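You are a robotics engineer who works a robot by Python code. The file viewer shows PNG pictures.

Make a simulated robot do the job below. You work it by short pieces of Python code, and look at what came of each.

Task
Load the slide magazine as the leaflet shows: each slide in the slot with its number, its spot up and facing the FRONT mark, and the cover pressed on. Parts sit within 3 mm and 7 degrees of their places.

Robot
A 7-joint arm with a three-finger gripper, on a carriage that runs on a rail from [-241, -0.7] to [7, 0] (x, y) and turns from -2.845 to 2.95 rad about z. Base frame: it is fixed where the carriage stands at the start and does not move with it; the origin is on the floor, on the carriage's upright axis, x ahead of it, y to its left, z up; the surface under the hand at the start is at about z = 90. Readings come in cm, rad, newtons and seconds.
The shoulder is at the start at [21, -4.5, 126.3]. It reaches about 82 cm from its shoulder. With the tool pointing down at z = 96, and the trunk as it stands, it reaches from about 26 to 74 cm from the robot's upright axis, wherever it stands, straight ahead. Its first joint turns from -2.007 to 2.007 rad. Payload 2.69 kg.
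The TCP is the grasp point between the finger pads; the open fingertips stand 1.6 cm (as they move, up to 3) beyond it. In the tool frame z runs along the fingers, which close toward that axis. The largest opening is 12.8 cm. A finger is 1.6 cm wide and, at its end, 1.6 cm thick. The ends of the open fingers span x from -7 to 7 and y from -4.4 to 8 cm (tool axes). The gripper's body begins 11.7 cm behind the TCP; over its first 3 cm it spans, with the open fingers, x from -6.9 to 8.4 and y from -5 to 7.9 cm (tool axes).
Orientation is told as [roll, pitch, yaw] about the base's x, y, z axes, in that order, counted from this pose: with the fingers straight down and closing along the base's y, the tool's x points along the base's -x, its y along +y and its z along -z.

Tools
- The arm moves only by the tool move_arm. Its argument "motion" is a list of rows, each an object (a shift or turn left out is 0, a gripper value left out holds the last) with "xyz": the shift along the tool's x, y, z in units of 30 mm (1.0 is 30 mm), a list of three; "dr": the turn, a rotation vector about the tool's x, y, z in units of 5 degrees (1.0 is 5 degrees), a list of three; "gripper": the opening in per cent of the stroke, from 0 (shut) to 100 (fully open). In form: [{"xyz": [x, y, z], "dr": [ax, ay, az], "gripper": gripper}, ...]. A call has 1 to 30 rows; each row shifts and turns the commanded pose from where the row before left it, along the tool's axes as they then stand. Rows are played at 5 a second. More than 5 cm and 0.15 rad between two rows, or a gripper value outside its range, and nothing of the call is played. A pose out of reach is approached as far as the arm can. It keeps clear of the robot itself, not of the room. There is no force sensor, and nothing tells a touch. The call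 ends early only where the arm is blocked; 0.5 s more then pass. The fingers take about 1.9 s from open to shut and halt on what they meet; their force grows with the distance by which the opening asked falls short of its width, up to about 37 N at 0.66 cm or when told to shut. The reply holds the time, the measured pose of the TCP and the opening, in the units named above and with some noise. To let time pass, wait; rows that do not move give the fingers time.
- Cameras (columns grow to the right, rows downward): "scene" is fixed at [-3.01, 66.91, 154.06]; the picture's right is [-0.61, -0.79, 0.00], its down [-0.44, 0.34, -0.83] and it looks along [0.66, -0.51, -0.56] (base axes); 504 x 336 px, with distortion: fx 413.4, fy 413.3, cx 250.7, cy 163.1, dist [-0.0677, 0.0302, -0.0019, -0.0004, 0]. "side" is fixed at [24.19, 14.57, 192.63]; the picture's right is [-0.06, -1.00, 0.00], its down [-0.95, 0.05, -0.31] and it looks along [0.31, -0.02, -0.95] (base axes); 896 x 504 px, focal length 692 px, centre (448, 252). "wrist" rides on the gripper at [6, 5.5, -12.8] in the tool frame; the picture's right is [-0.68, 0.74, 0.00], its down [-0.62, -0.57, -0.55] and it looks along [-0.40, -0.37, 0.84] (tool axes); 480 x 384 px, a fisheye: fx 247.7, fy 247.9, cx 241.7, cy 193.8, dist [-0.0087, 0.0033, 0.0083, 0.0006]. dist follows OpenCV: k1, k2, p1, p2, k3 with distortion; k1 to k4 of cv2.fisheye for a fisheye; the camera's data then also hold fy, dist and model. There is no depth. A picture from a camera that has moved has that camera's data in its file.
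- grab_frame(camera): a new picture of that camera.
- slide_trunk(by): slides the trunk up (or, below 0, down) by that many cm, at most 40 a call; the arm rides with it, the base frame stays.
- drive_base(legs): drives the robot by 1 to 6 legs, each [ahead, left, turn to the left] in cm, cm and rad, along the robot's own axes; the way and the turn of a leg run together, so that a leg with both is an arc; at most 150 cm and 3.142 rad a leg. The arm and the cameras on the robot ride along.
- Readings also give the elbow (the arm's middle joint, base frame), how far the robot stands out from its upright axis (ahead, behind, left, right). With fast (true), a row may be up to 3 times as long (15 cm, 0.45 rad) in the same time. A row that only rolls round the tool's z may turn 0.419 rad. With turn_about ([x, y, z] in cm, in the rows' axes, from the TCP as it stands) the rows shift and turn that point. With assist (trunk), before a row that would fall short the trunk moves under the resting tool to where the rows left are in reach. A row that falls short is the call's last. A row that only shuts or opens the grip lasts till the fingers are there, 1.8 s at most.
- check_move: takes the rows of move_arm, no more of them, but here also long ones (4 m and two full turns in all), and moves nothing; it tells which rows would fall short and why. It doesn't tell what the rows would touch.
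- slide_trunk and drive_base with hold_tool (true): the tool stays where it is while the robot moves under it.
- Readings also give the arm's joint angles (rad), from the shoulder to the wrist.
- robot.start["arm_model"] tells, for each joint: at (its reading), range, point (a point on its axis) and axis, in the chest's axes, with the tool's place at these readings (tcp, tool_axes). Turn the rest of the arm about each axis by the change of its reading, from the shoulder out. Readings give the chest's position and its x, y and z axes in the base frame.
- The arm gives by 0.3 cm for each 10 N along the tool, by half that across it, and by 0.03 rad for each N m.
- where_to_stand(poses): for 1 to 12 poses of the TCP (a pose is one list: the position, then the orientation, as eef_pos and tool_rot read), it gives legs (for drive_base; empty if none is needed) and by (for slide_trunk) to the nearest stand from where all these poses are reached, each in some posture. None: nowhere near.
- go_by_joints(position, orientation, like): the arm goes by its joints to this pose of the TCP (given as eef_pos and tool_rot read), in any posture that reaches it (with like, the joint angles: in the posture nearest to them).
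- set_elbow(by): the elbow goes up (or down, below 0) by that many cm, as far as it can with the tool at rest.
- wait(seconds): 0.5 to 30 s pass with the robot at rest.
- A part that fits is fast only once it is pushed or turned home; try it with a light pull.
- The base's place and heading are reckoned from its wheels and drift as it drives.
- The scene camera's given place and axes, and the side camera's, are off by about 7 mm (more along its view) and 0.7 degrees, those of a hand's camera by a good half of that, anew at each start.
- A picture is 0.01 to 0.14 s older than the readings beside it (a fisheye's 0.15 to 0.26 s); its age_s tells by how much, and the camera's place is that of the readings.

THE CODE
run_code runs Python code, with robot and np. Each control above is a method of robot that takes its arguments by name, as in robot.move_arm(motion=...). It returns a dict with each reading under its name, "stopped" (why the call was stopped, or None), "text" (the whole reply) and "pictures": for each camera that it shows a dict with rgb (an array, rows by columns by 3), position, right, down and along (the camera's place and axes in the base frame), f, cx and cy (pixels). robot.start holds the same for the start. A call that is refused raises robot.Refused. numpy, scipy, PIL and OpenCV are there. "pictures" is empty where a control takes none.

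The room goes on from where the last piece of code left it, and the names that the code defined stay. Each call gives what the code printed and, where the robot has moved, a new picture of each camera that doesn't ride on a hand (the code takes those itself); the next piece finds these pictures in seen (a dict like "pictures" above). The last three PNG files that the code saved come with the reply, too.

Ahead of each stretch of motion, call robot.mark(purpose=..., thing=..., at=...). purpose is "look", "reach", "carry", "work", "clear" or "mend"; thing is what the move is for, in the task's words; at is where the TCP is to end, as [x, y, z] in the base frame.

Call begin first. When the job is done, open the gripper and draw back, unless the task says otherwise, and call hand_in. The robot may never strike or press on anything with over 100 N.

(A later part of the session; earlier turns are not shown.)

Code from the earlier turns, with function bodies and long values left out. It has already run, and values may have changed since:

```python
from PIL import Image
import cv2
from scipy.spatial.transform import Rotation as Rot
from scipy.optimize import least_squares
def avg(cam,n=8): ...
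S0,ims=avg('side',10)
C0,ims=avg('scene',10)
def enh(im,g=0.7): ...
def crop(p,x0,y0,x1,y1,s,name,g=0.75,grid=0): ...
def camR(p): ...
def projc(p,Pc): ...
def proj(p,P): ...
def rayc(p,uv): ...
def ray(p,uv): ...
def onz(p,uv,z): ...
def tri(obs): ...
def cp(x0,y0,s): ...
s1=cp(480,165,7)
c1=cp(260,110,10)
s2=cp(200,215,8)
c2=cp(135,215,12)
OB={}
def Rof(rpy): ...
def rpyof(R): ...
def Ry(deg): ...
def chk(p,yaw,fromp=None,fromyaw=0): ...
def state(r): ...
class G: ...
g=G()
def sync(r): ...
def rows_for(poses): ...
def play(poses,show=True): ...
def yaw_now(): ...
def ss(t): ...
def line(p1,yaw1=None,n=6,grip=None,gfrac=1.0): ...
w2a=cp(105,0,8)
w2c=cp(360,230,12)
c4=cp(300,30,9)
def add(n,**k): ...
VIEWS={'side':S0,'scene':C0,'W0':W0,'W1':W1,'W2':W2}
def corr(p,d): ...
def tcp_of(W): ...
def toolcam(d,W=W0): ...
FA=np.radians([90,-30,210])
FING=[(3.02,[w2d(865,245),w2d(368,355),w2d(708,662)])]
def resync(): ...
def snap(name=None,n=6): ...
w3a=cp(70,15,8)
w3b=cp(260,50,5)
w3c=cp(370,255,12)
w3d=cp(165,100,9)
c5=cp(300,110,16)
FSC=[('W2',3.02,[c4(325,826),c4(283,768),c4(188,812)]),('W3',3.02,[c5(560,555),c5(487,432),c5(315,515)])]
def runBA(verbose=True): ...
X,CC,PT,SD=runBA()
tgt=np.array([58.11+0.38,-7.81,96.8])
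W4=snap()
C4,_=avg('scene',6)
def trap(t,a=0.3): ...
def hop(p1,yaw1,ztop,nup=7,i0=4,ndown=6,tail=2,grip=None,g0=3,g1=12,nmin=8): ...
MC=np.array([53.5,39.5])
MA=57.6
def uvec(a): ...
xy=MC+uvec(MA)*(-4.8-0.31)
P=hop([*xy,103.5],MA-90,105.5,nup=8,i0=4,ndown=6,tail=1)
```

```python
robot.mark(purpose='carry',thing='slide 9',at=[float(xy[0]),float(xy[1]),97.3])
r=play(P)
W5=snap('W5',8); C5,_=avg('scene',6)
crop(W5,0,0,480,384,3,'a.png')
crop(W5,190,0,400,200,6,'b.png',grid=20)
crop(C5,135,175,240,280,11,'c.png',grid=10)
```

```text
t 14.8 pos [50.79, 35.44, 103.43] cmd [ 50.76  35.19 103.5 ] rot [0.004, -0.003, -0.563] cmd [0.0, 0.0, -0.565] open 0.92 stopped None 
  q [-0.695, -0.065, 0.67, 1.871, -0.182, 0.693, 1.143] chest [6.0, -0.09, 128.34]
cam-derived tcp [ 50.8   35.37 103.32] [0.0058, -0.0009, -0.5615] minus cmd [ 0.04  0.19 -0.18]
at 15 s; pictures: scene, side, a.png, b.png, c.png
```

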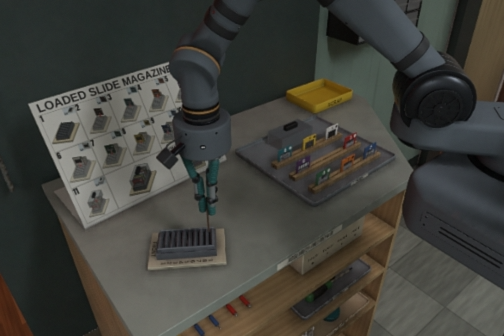

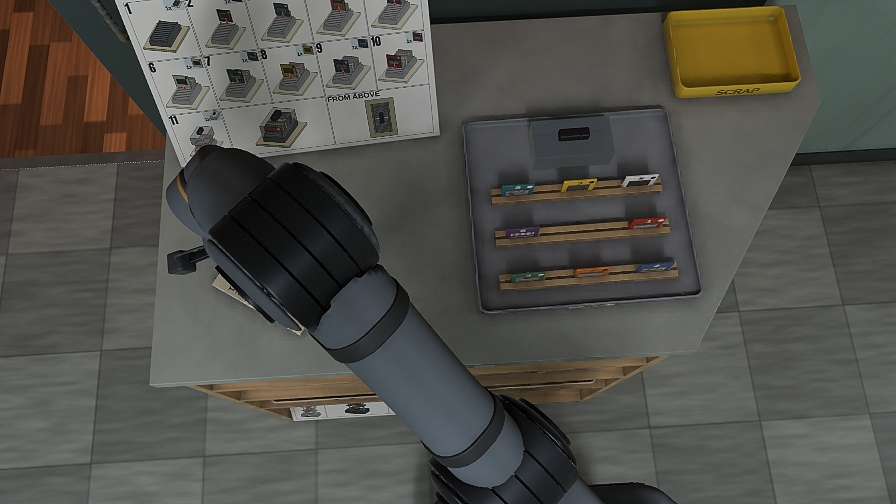

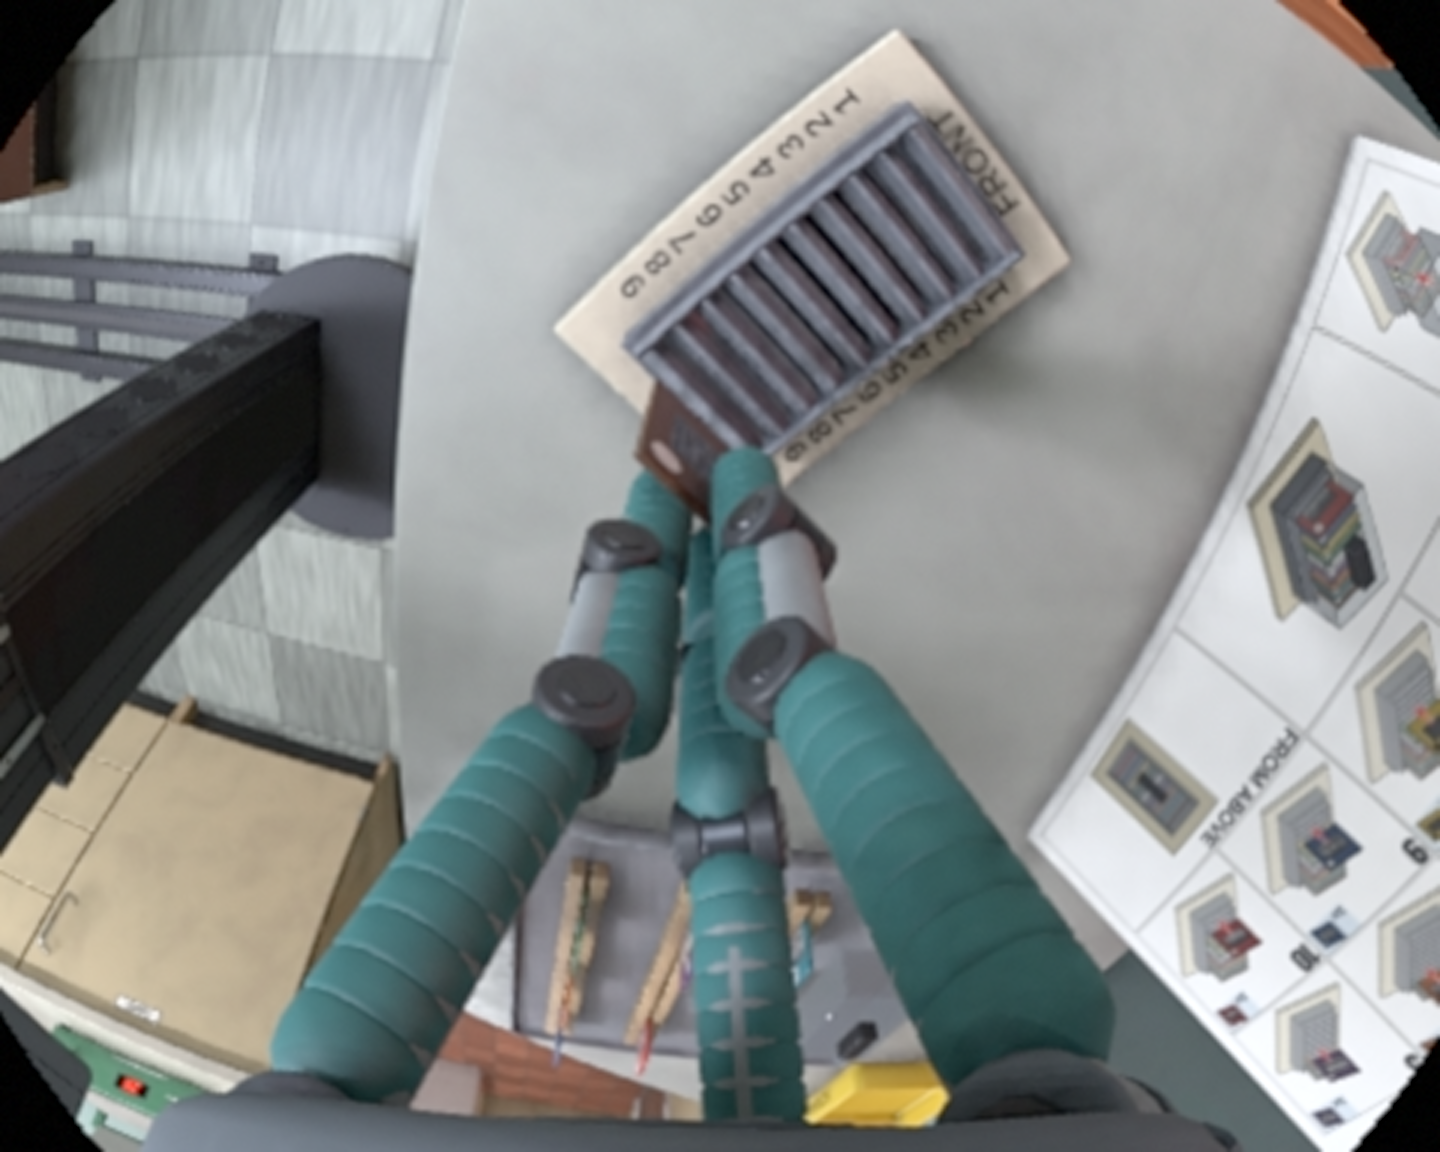

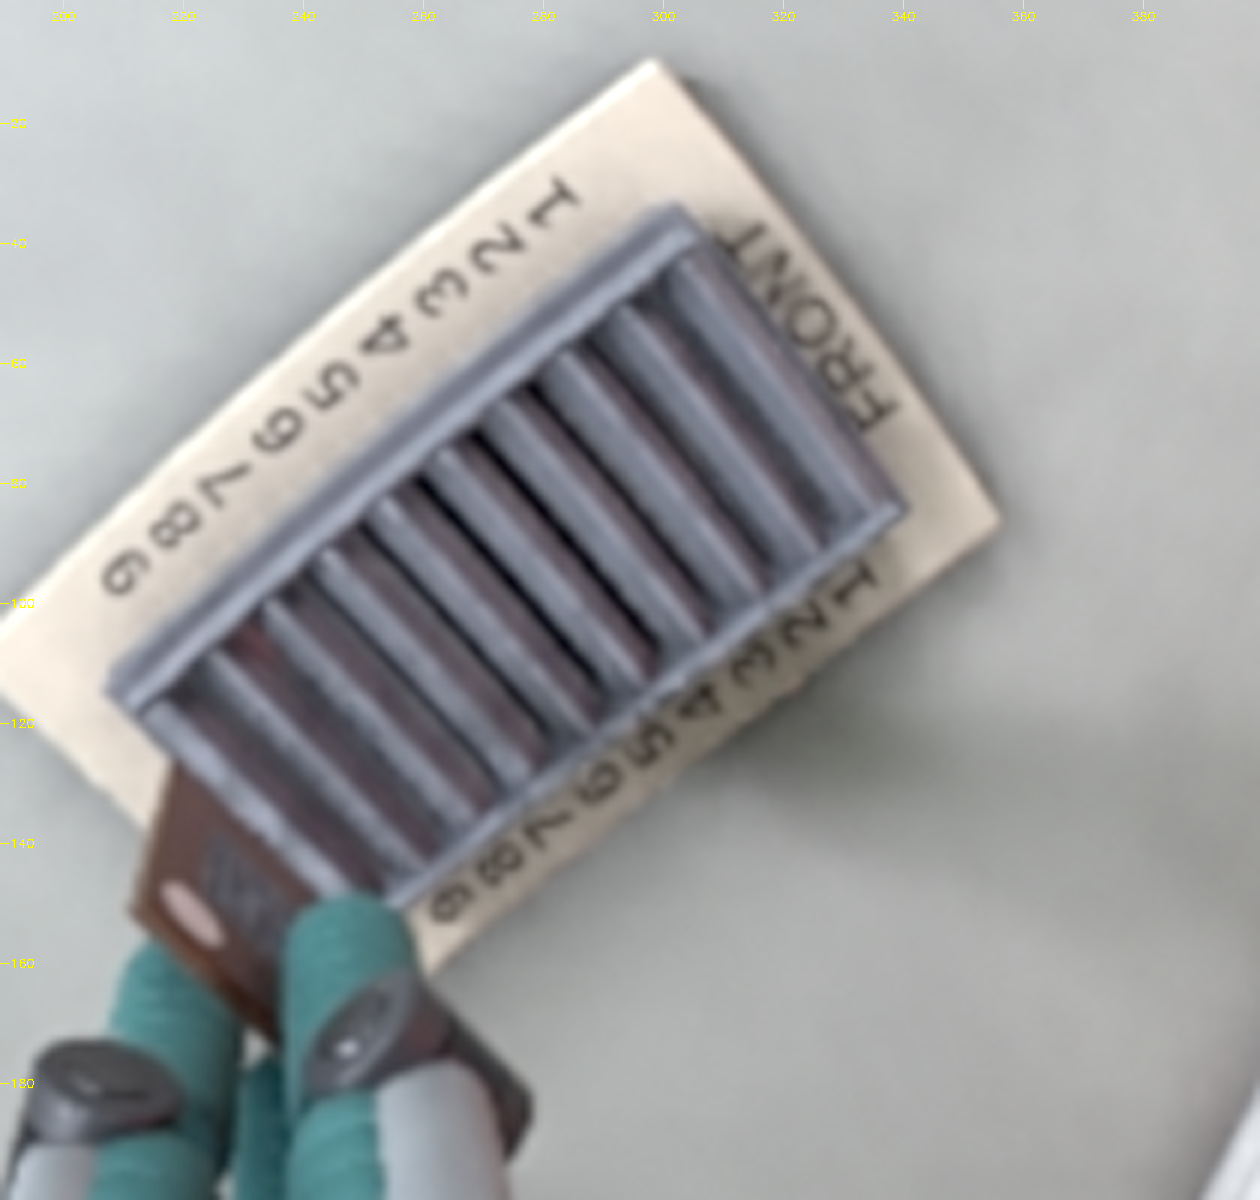

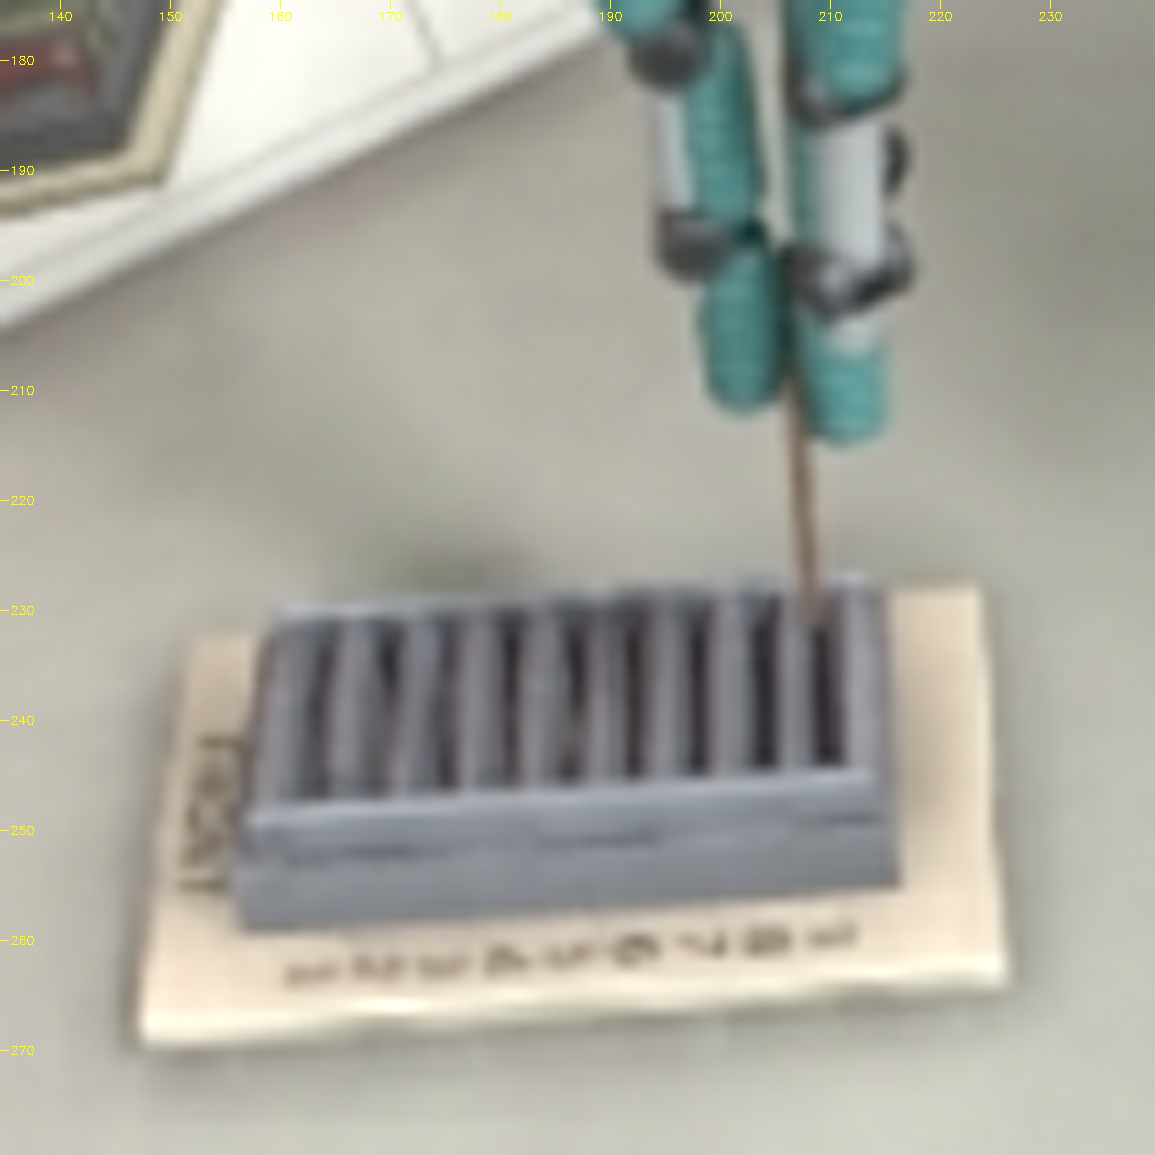

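```python
crop(W5,178,85,278,185,13,'a.png',grid=10)
crop(W5,270,5,365,115,12,'b.png',grid=10)
crop(W5,330,40,480,384,4,'c.png',grid=20)
```

```text
at 15 s; pictures: a.png, b.png, c.png
```

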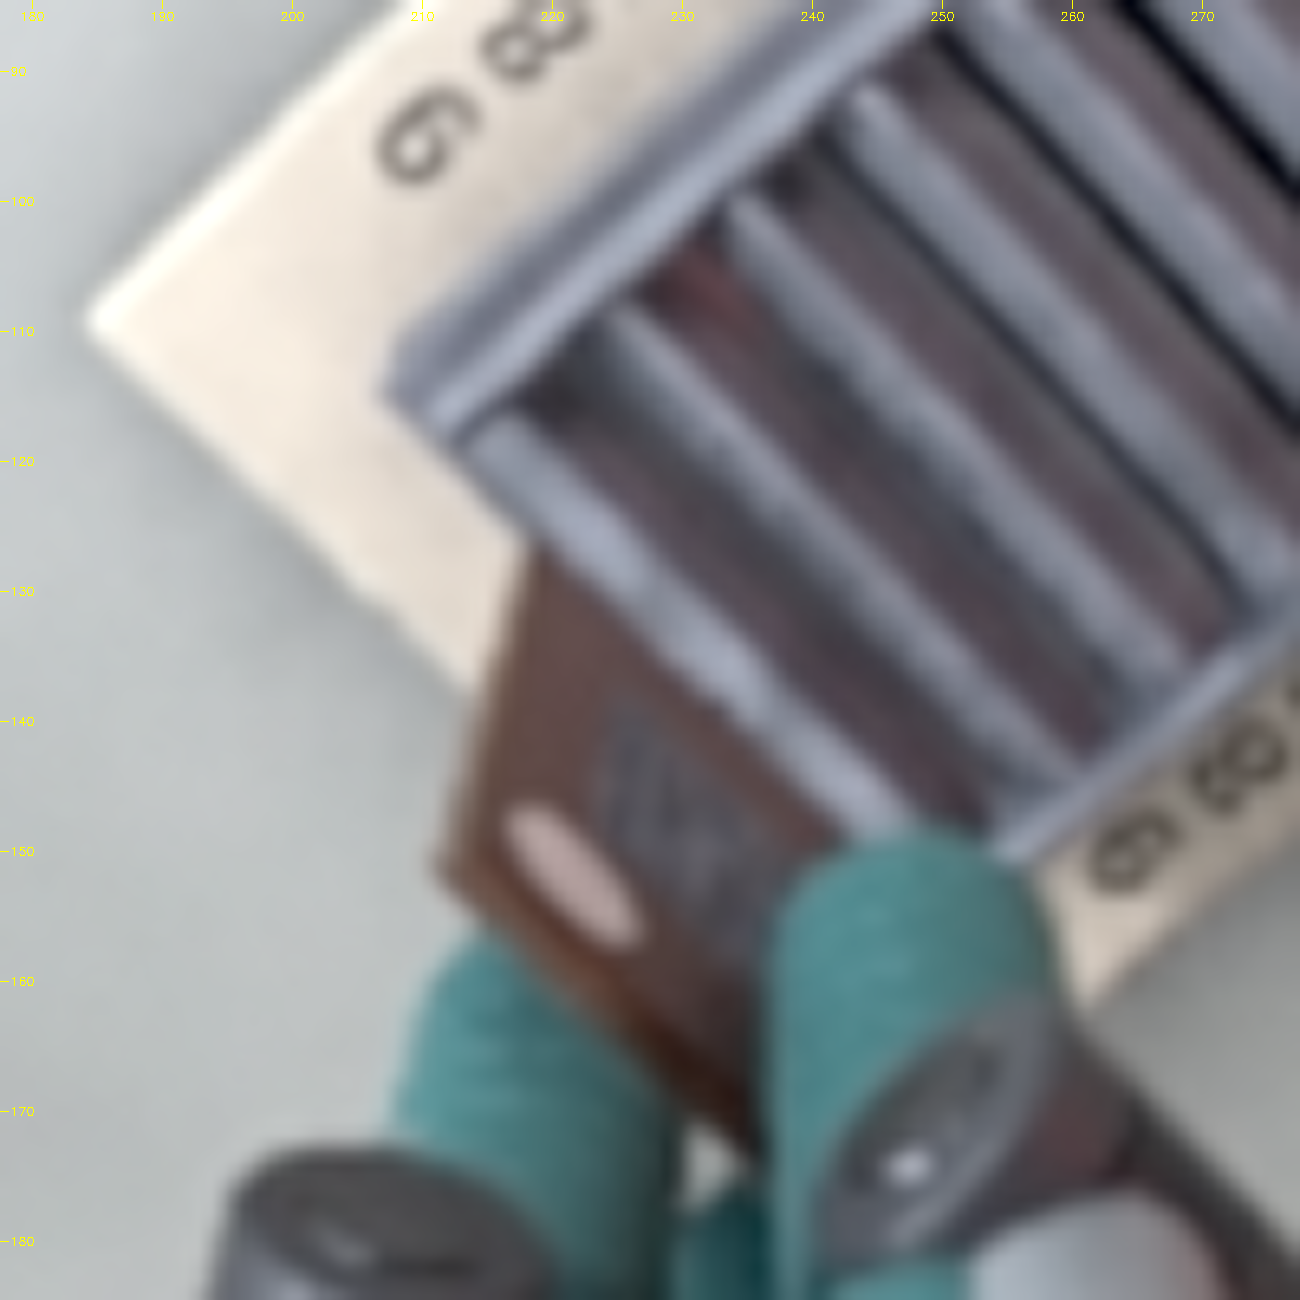

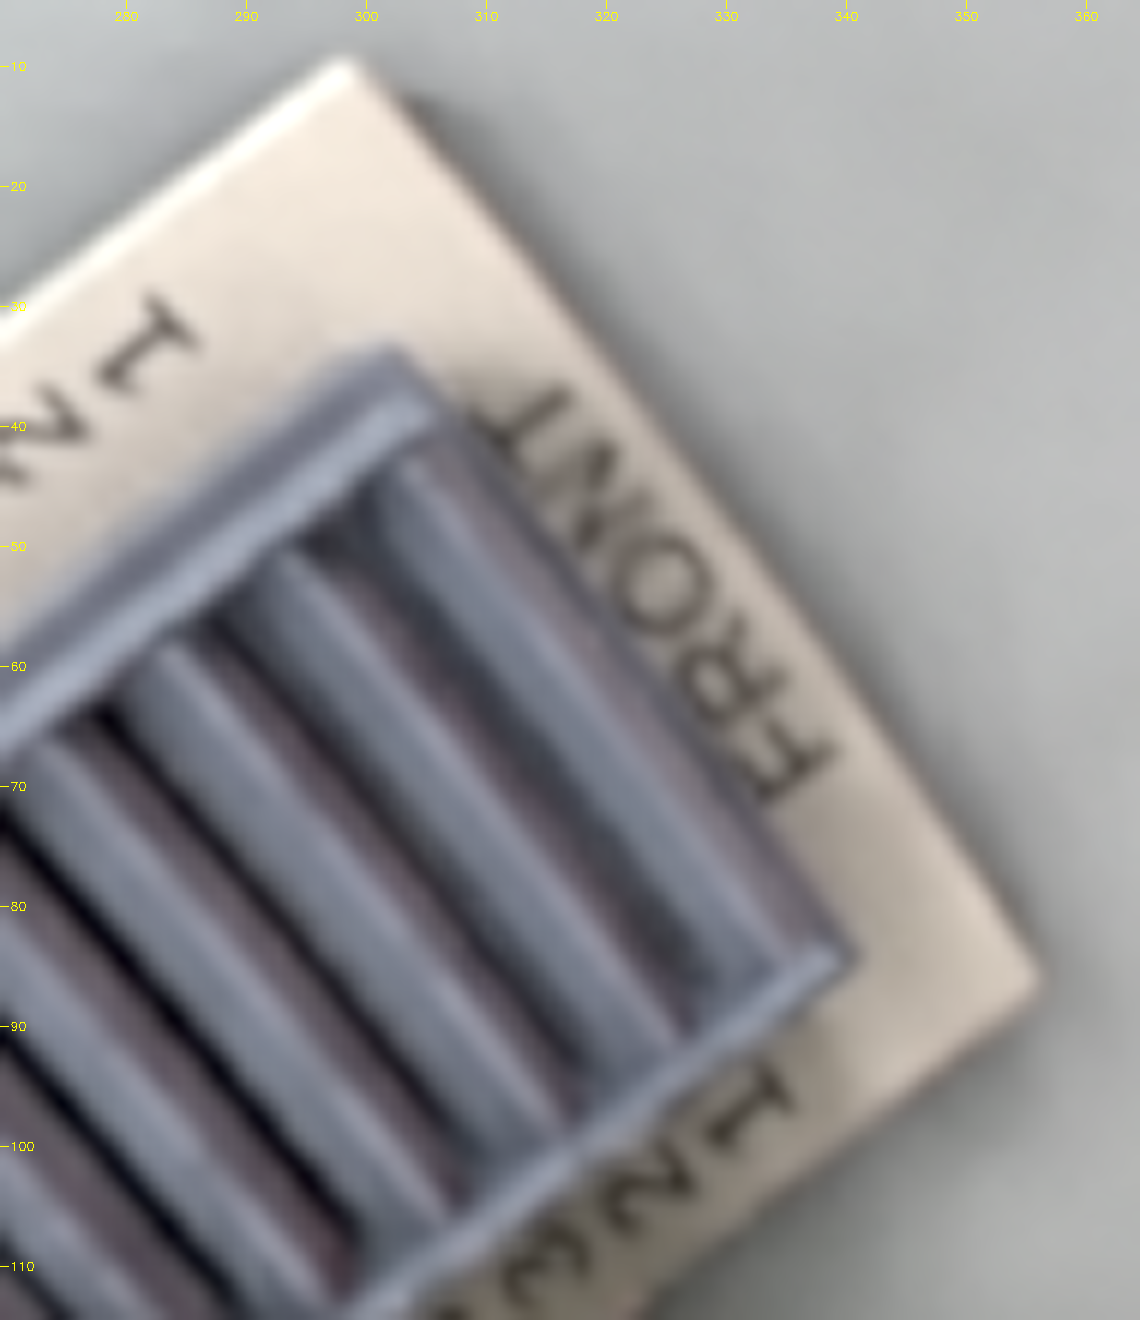

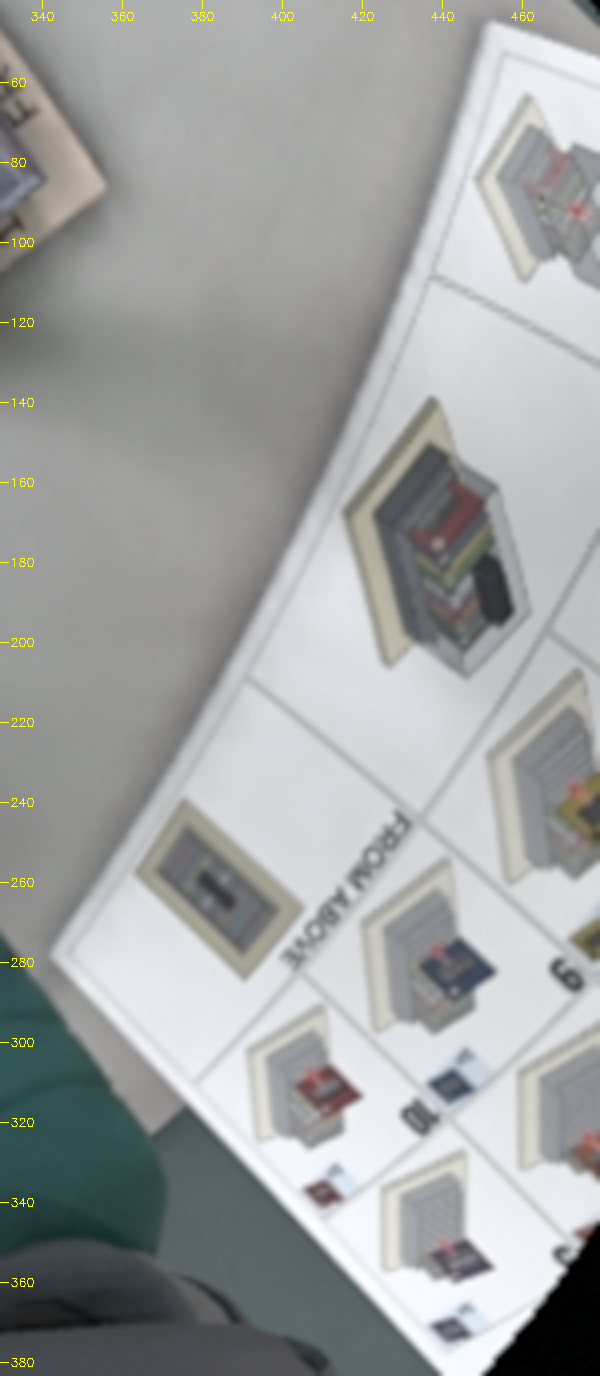

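```python
w5a=cp(178,85,13); w5b=cp(270,5,12); w5c=cp(330,40,4); w5=cp(190,0,6); c6=cp(135,175,11)
add('bD',W5=w5b(345,53)); add('bA',W5=w5b(1047,983)); add('bC',W5=w5a(78,322))
add('mD',W5=w5b(432,400)); add('mA',W5=w5b(840,948),W2=w2c(345,845),W3=w3c(303,820)); add('mC',W5=w5a(430,420),W2=w2c(757,410),W3=w3c(765,397))
add('leafBR',W5=w5c(47,957)); add('leafBL',W5=w5c(488,20),side=np.array([110+288/4,668/4]),scene=np.array([20+393/6,50+1075/6]))
add('n8',W5=w5(178,524),side=s2(625,803),scene=c2(838,546)); add('n4',W5=w5(388,338),side=s2(412,686),scene=c2(553,568)); add('f8',W5=w5(498,866),side=s2(873,421)); add('f3',W5=w5(752,668),side=s2(613,276))
FING.append((0.92,None)); FING.pop()
X,CC,PT,SD=runBA()
for k in ['bA','bB','bC','bD','mA','mB','mC','mD','leafBR','leafBL','n8','n4','f8','f3','s9L','s9R']: print(k,PT[k],SD[k])
print(X[-len(PT)*3-7:-len(PT)*3-1]*100)
a=PT['bA']-PT['bB']+PT['bD']-PT['bC']; print(np.degrees(np.arctan2(a[1],a[0])),np.linalg.norm(a)/2, np.linalg.norm(PT['bA']-PT['bD']),(PT['bA']+PT['bB']+PT['bC']+PT['bD'])/4)
def rect(cam,C,A,z,ur,vr,s=80,name=None,grid=1,gam=0.75,img=None):
    # u along FRONT direction (right in picture), v to its left (up in picture)
    e1=np.array([*uvec(A),0]); e2=np.array([*uvec(A+90),0])
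    us=np.arange(ur[0],ur[1],1/s)+.5/s; vs=np.arange(vr[1],vr[0],-1/s)-.5/s
    U,V=np.meshgrid(us,vs); P=np.array([C[0],C[1],z])+U[...,None]*e1+V[...,None]*e2
    uv=proj(cam,P.reshape(-1,3)).reshape(*U.shape,2).astype(np.float32)-.5
    raw=cv2.remap(cam['f32'] if img is None else img,uv[...,0],uv[...,1],cv2.INTER_CUBIC)
    c=enh(np.clip(raw,0,255),gam)
    for u in np.arange(np.ceil(ur[0]),ur[1],grid):
        x=int((u-ur[0])*s); cv2.line(c,(x,0),(x,12),(255,255,0),1); cv2.putText(c,f'{u:g}',(x-8,26),0,.45,(255,255,0),1)
    for v in np.arange(np.ceil(vr[0]),vr[1],grid):
        y=int((vr[1]-v)*s); cv2.line(c,(0,y),(12,y),(255,255,0),1); cv2.putText(c,f'{v:g}',(14,y+4),0,.45,(255,255,0),1)
    if name: Image.fromarray(c).save(name)
    return raw,us,vs
MC=((PT['bA']+PT['bB']+PT['bC']+PT['bD'])/4)[:2]; MA=np.degrees(np.arctan2(a[1],a[0])); ZM=np.mean([PT[k][2] for k in('mA','mC','mD')]); print(MC,MA,ZM)
rect(CC['W5'],MC,MA,ZM,(-8,8),(-5,5),name='a.png'); rect(CC['side'],MC,MA,ZM,(-8,8),(-5,5),name='b.png'); _=rect(CC['scene'],MC,MA,ZM,(-8,8),(-5,5),name='c.png')
```

```text
side [-0.153  0.084  0.034 -0.005 -0.001  0.005] 
scene [ 0.406  0.374 -1.486  0.001  0.002  0.01 ] 
hand [ 0.34  -0.095 -0.132  0.    -0.     0.007] [0.057 0.173 0.252 0.002 0.002 0.002] tipz 2.9979354834594054 0.31174211727091994
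{'side': 0.39, 'scene': 0.31, 'W0': 0.35, 'W1': 0.47, 'W2': 0.33, 'W3': 0.3, 'W5': 0.31, 'f': 0.18, 'fsW2': 0.45, 'fsW3': 0.53} [-0.066 -0.002 -0.286 -0.305  0.128  0.027]
bA [62.05 43.74 90.61] [0.08 0.08 0.32]
bB [53.48 30.27 90.57] [0.09 0.08 0.31]
bC [44.77 35.89 90.59] [0.07 0.07 0.31]
bD [53.34 49.26 90.58] [0.08 0.08 0.32]
mA [58.79 43.21 93.43] [0.09 0.09 0.33]
mB [52.66 33.48 93.29] [0.1  0.08 0.34]
mC [48.06 36.48 93.28] [0.09 0.07 0.32]
mD [54.24 46.14 93.41] [0.09 0.09 0.35]
leafBR [76.52 13.28 90.25] [0.1  0.08 0.34]
leafBL [73.58 55.17 89.91] [0.18 0.12 0.37]
n8 [47.95 39.1  90.75] [0.07 0.07 0.33]
n4 [50.51 43.13 90.75] [0.08 0.08 0.34]
f8 [55.08 34.46 90.84] [0.08 0.08 0.35]
f3 [58.29 39.46 90.92] [0.11 0.07 0.38]
s9L [58.09 -5.27 95.29] [0.08 0.08 0.31]
s9R [ 58.14 -10.31  95.3 ] [0.06 0.06 0.31]
[-0.13  1.41 -0.3  -0.01  0.01 -0.01]
57.43782672566909 15.925497616638324 10.310439550773575 [53.41 39.79 90.59]
[53.41 39.79] 57.43782672566909 93.37193608670516
at 15 s; pictures: a.png, b.png, c.png
```

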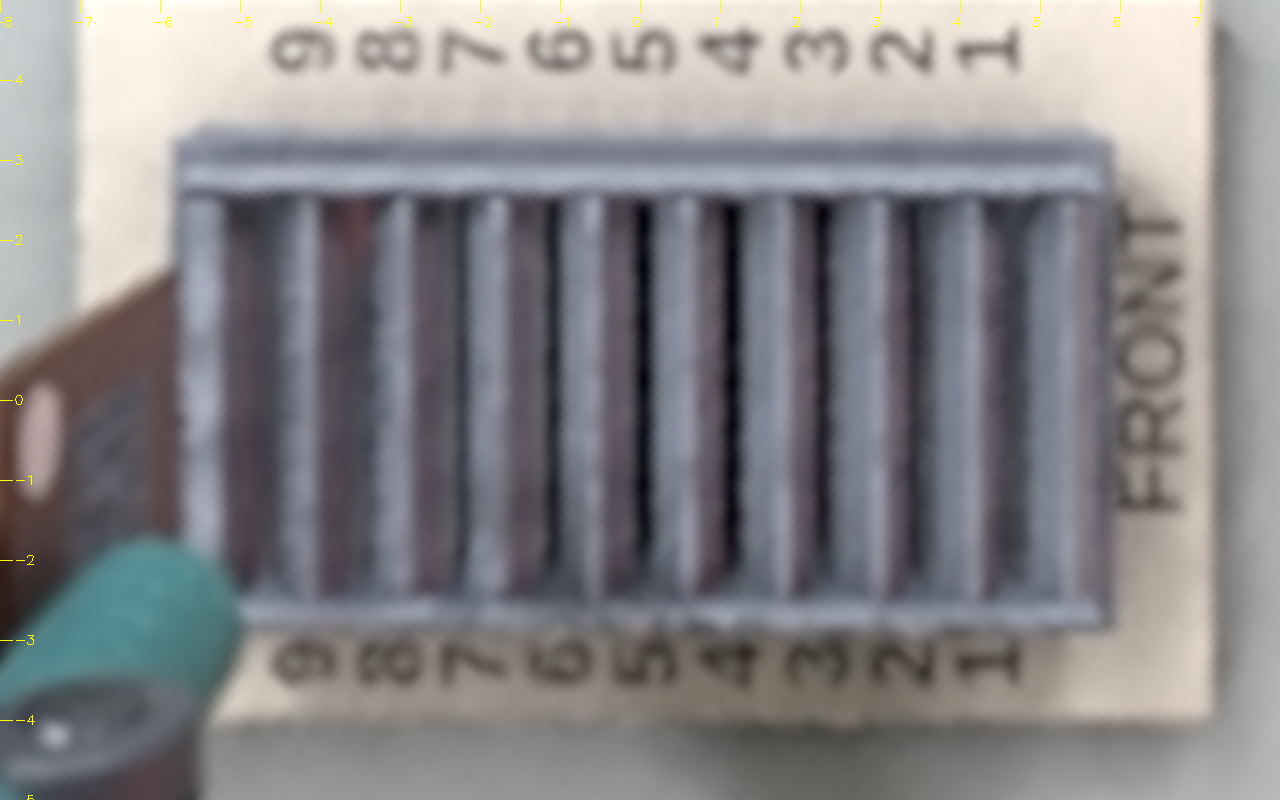

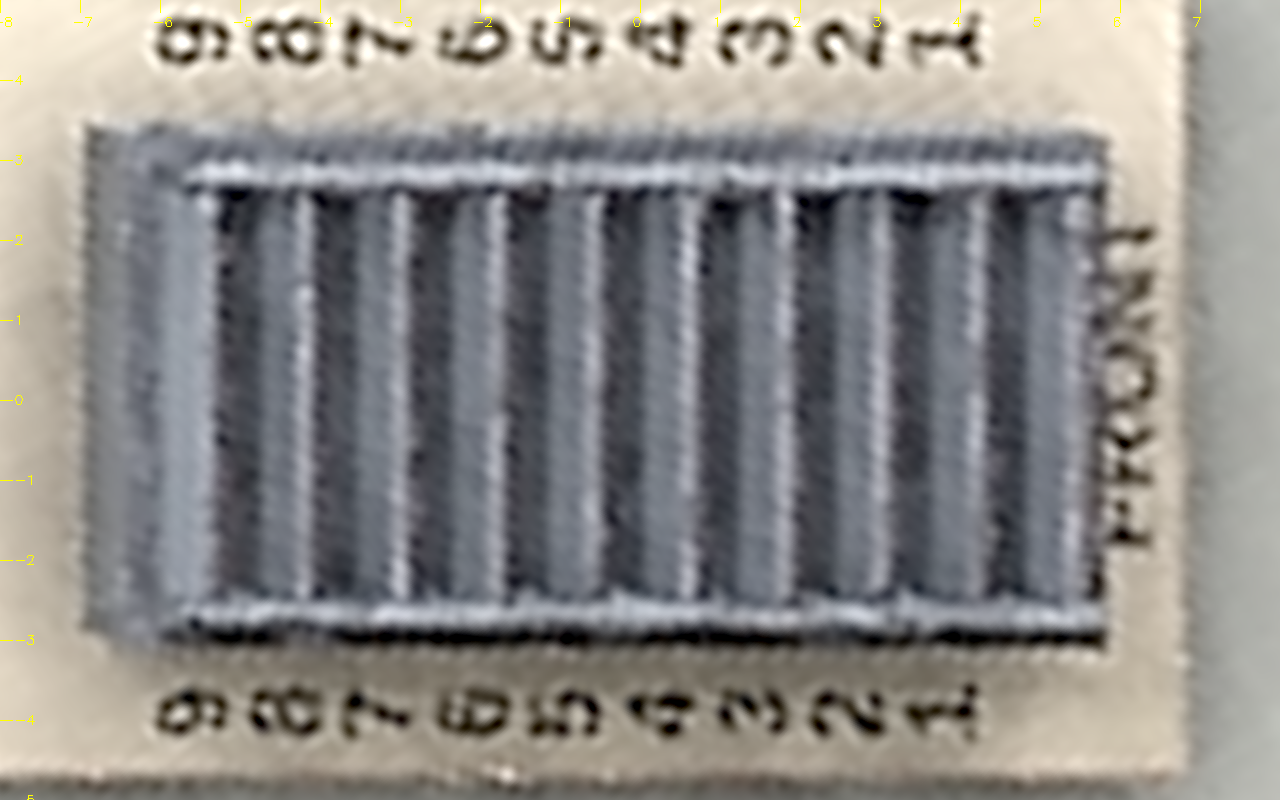

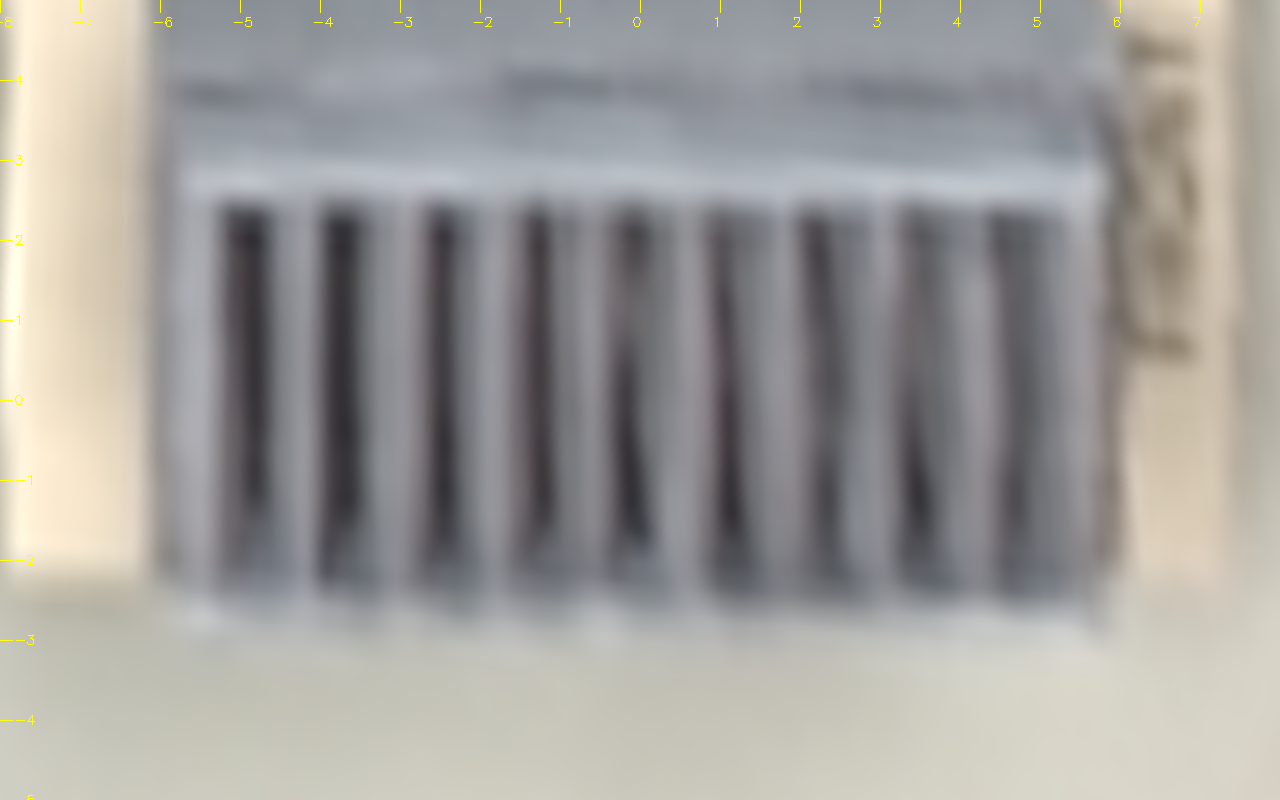

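```python
HD=X[12:18].copy(); TC=toolcam(HD)
def rect_hand(W,yp=0.46,s=120,name=None):
    xs=np.arange(3.5,-3.5,-1/s)-.5/s; zs=np.arange(0.3,7.6,1/s)+.5/s
    U,V=np.meshgrid(xs,zs); P=np.stack([U,np.full_like(U,yp),V],-1)
    uv=proj(TC,P.reshape(-1,3)).reshape(*U.shape,2).astype(np.float32)-.5
    raw=cv2.remap(W['f32'],uv[...,0],uv[...,1],cv2.INTER_CUBIC); c=enh(np.clip(raw,0,255))
    for u in range(-3,4):
        x=int((3.5-u)*s); cv2.line(c,(x,0),(x,12),(255,255,0),1); cv2.putText(c,f'{u}',(x-8,26),0,.45,(255,255,0),1)
    for v in range(1,8):
        y=int((v-.3)*s); cv2.line(c,(0,y),(12,y),(255,255,0),1); cv2.putText(c,f'{v}',(14,y+4),0,.45,(255,255,0),1)
    if name: Image.fromarray(c).save(name)
    return c
def slide_edges(x0,y0,z0,rx=0,ry=0,t=0.3):
    # corners of the slide in tool frame; x0,y0 centre, z0 top edge
    R=Rot.from_euler('xy',[rx,ry]).as_matrix()
    f=lambda a,b,c: np.array([x0,y0,2.2])+R@np.array([a,b,z0-2.2+c])
    return f
def overlay(W,segs,box,s,name):
    x0,y0,x1,y1=box; c=crop(W,x0,y0,x1,y1,s,None).copy()
    for cam,A,B,col in segs:
        uv=(proj(cam,np.linspace(A,B,12))-[x0,y0])*s-.5
        cv2.polylines(c,[np.round(uv*16).astype(np.int32)],False,col,1,cv2.LINE_AA,4)
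    if name: Image.fromarray(c).save(name)
    return c
def slide_segs(f,cam=None,col=(0,255,0),t=0.3):
    cam=cam or TC; h=t/2
    return [(cam,f(2.5,h,0),f(2.5,h,5),col),(cam,f(2.5,-h,0),f(2.5,-h,5),col),(cam,f(2.5,h,5),f(-2.5,h,5),col),(cam,f(2.5,h,5),f(2.5,-h,5),col),(cam,f(2.5,-h,0),f(-2.5,-h,0),col),(cam,f(2.5,h,0),f(-2.5,h,0),col)]
a=rect_hand(W4); b=rect_hand(W5); Image.fromarray(np.hstack([a,b])).save('a.png')
p4,R4=tcp_of(W4); c=R4.T@((PT['s9L']+PT['s9R'])/2-p4); print('expected in hand',c)
overlay(W5,slide_segs(slide_edges(c[0],0.31,c[2])),(195,105,265,180),15,'b.png')
p5,R5=tcp_of(W5); f=slide_edges(c[0],0.31,c[2]); fw=lambda *a: p5+R5@f(*a)
_=overlay(C5,slide_segs(fw,CC['scene'])+[(CC['scene'],fw(-2.5,.15,0),fw(-2.5,.15,5),(255,0,0))],(185,190,225,250),18,'c.png')
```

```text
expected in hand [-0.08  0.33  1.45]
at 15 s; pictures: a.png, b.png, c.png
```

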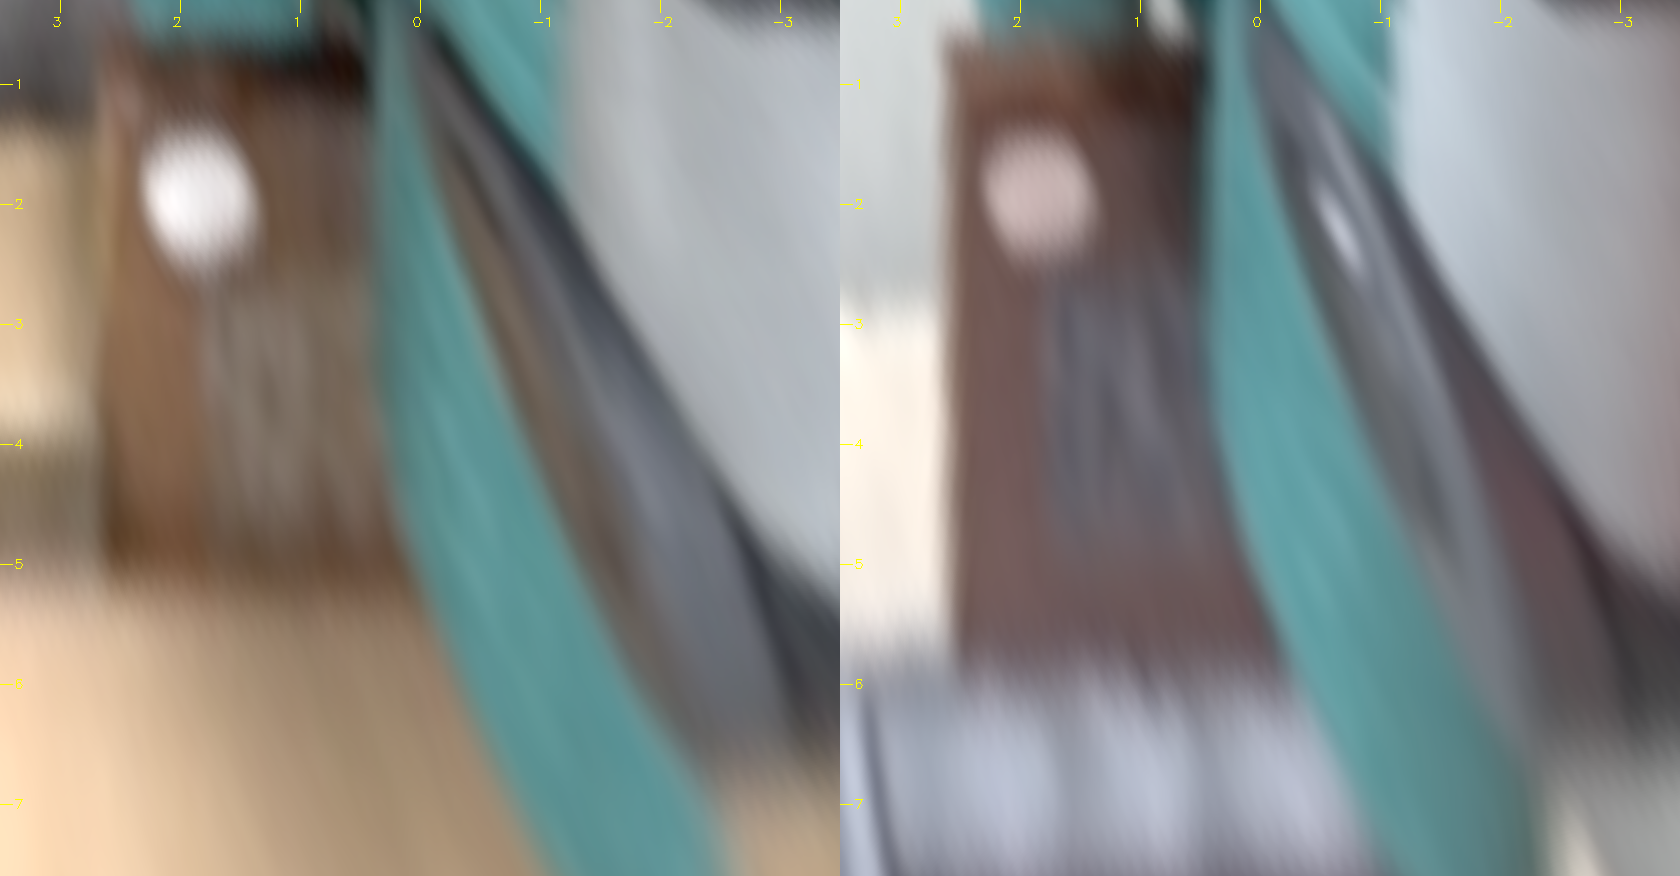

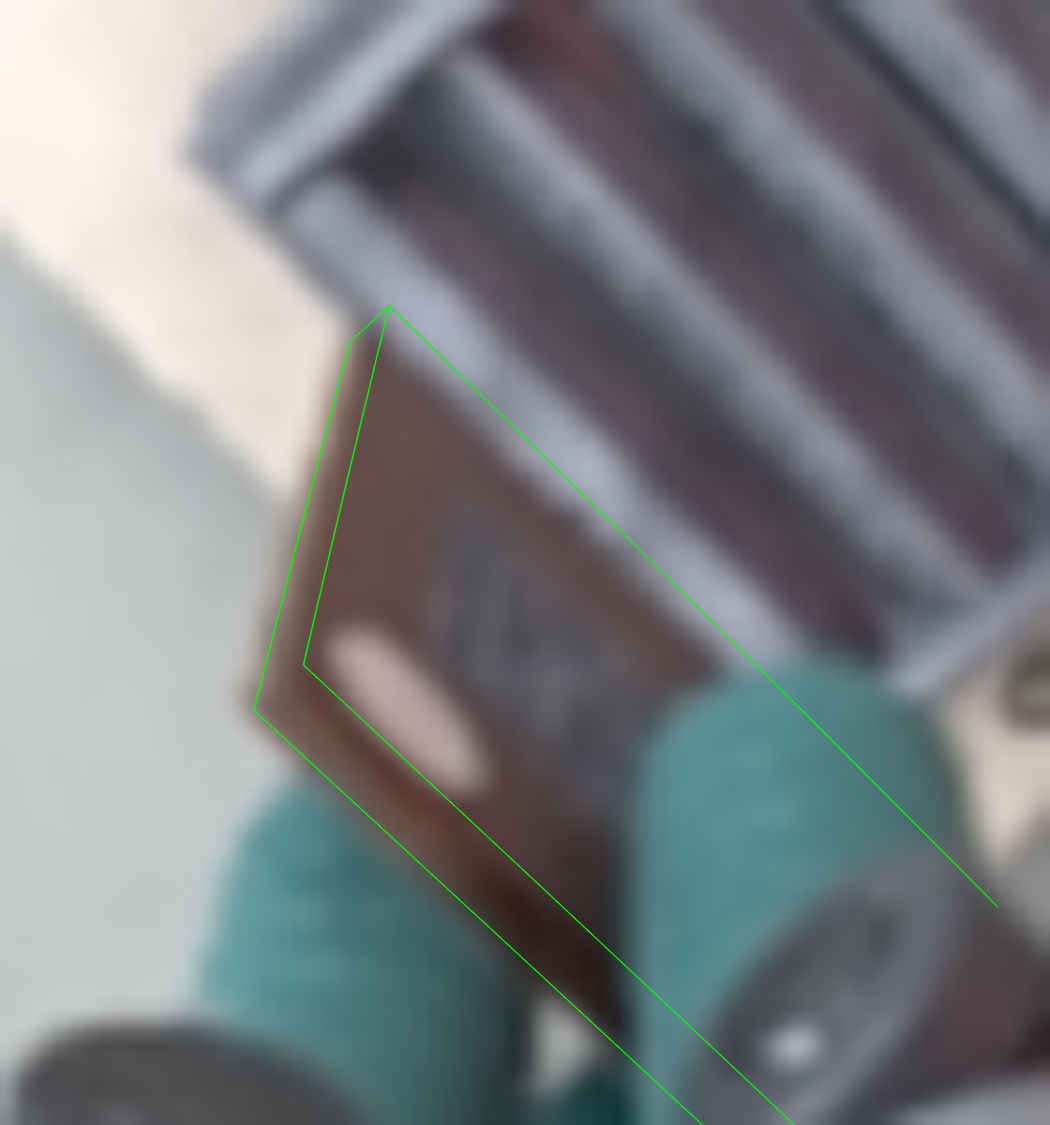

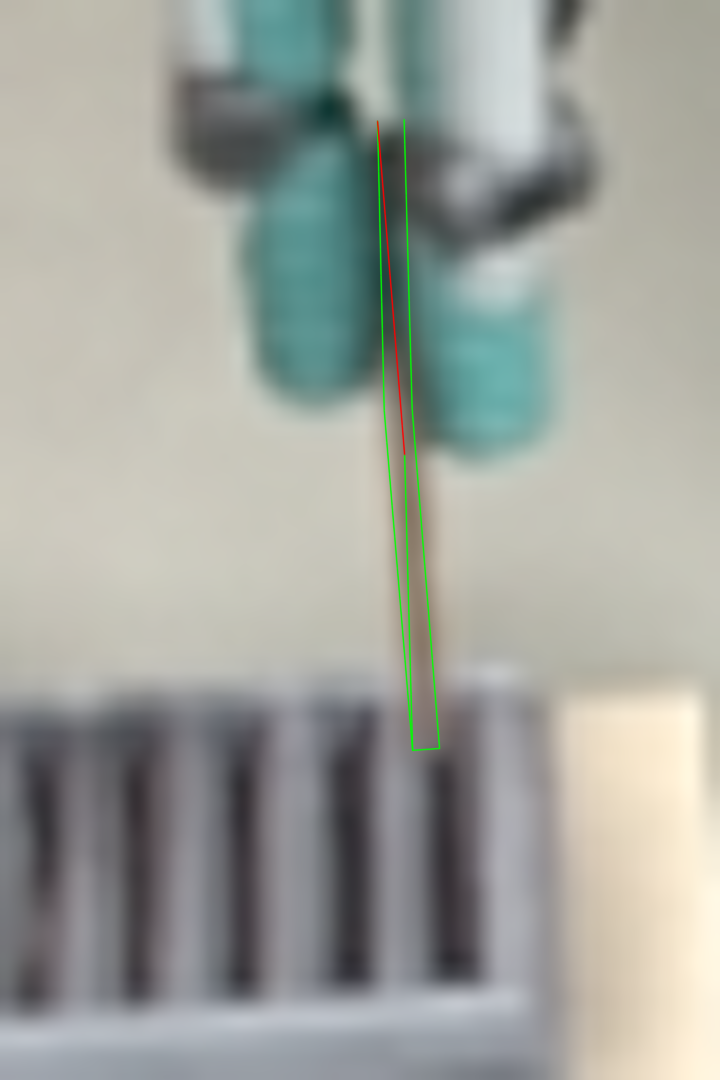

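```python
def E12(): return np.array([*uvec(MA),0]),np.array([*uvec(MA+90),0])
MC=MC+0.04*uvec(MA)+0.06*uvec(MA+90)
def slot(n,z): return np.array([*(MC+uvec(MA)*(5-n)*1.2),z])
def mag(P): e1,e2=E12(); d=np.array(P)-[*MC,0]; return np.array([d@e1,d@e2,d[2]])
def seg(p1,R1,n,grip=None):
    p0,R0_=g.p.copy(),g.R.copy(); w=Rot.from_matrix(R0_.T@R1).as_rotvec()
    return [(p0+(np.array(p1)-p0)*ss(i/n),R0_@Rot.from_rotvec(w*ss(i/n)).as_matrix(),grip) for i in range(1,n+1)]
def aim(W,hold,target,yaw):
    # commanded pose that brings tool point `hold` to `target`, less the pose error seen at W
    p,R=tcp_of(W); Rd=Ry(yaw); pd=np.array(target)-Rd@hold
    pc,Rc=W['cmd']; return pd-(p-pc),(R@Rc.T).T@Rd
hold=np.array([-0.1,0.25,6.4])
pc,Rc=aim(W5,hold,slot(9,ZM+0.4),MA-90); print(pc,rpyof(Rc))
r=play(seg(pc,Rc,5))
W6=snap('W6',8); C6,_=avg('scene',6)
p,R=tcp_of(W6); print('bottom centre in magazine frame',mag(p+R@hold))
cam=corr(W6,HD); CW=cam
rect(cam,MC,MA,ZM,(-8,8),(-5,5),name='a.png')
crop(W6,185,90,275,180,14,'b.png',grid=10)
_=crop(C6,185,200,230,260,18,'c.png')
```

```text
[ 50.54  35.47 100.35] [-0.01  0.   -0.57]
t 16.1 pos [50.64, 35.5, 100.21] cmd [ 50.54  35.47 100.35] rot [-0.007, -0.002, -0.572] cmd [-0.006, 0.001, -0.572] open 0.92 stopped None 
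  q [-0.703, -0.061, 0.759, 1.861, -0.162, 0.611, 1.182] chest [6.01, -0.1, 128.34]
cam-derived tcp [ 50.64  35.65 100.37] [-0.0043, 0.0001, -0.5706] minus cmd [0.11 0.18 0.02]
bottom centre in magazine frame [-4.8  -0.05 93.97]
at 16 s; pictures: scene, side, a.png, b.png, c.png
```

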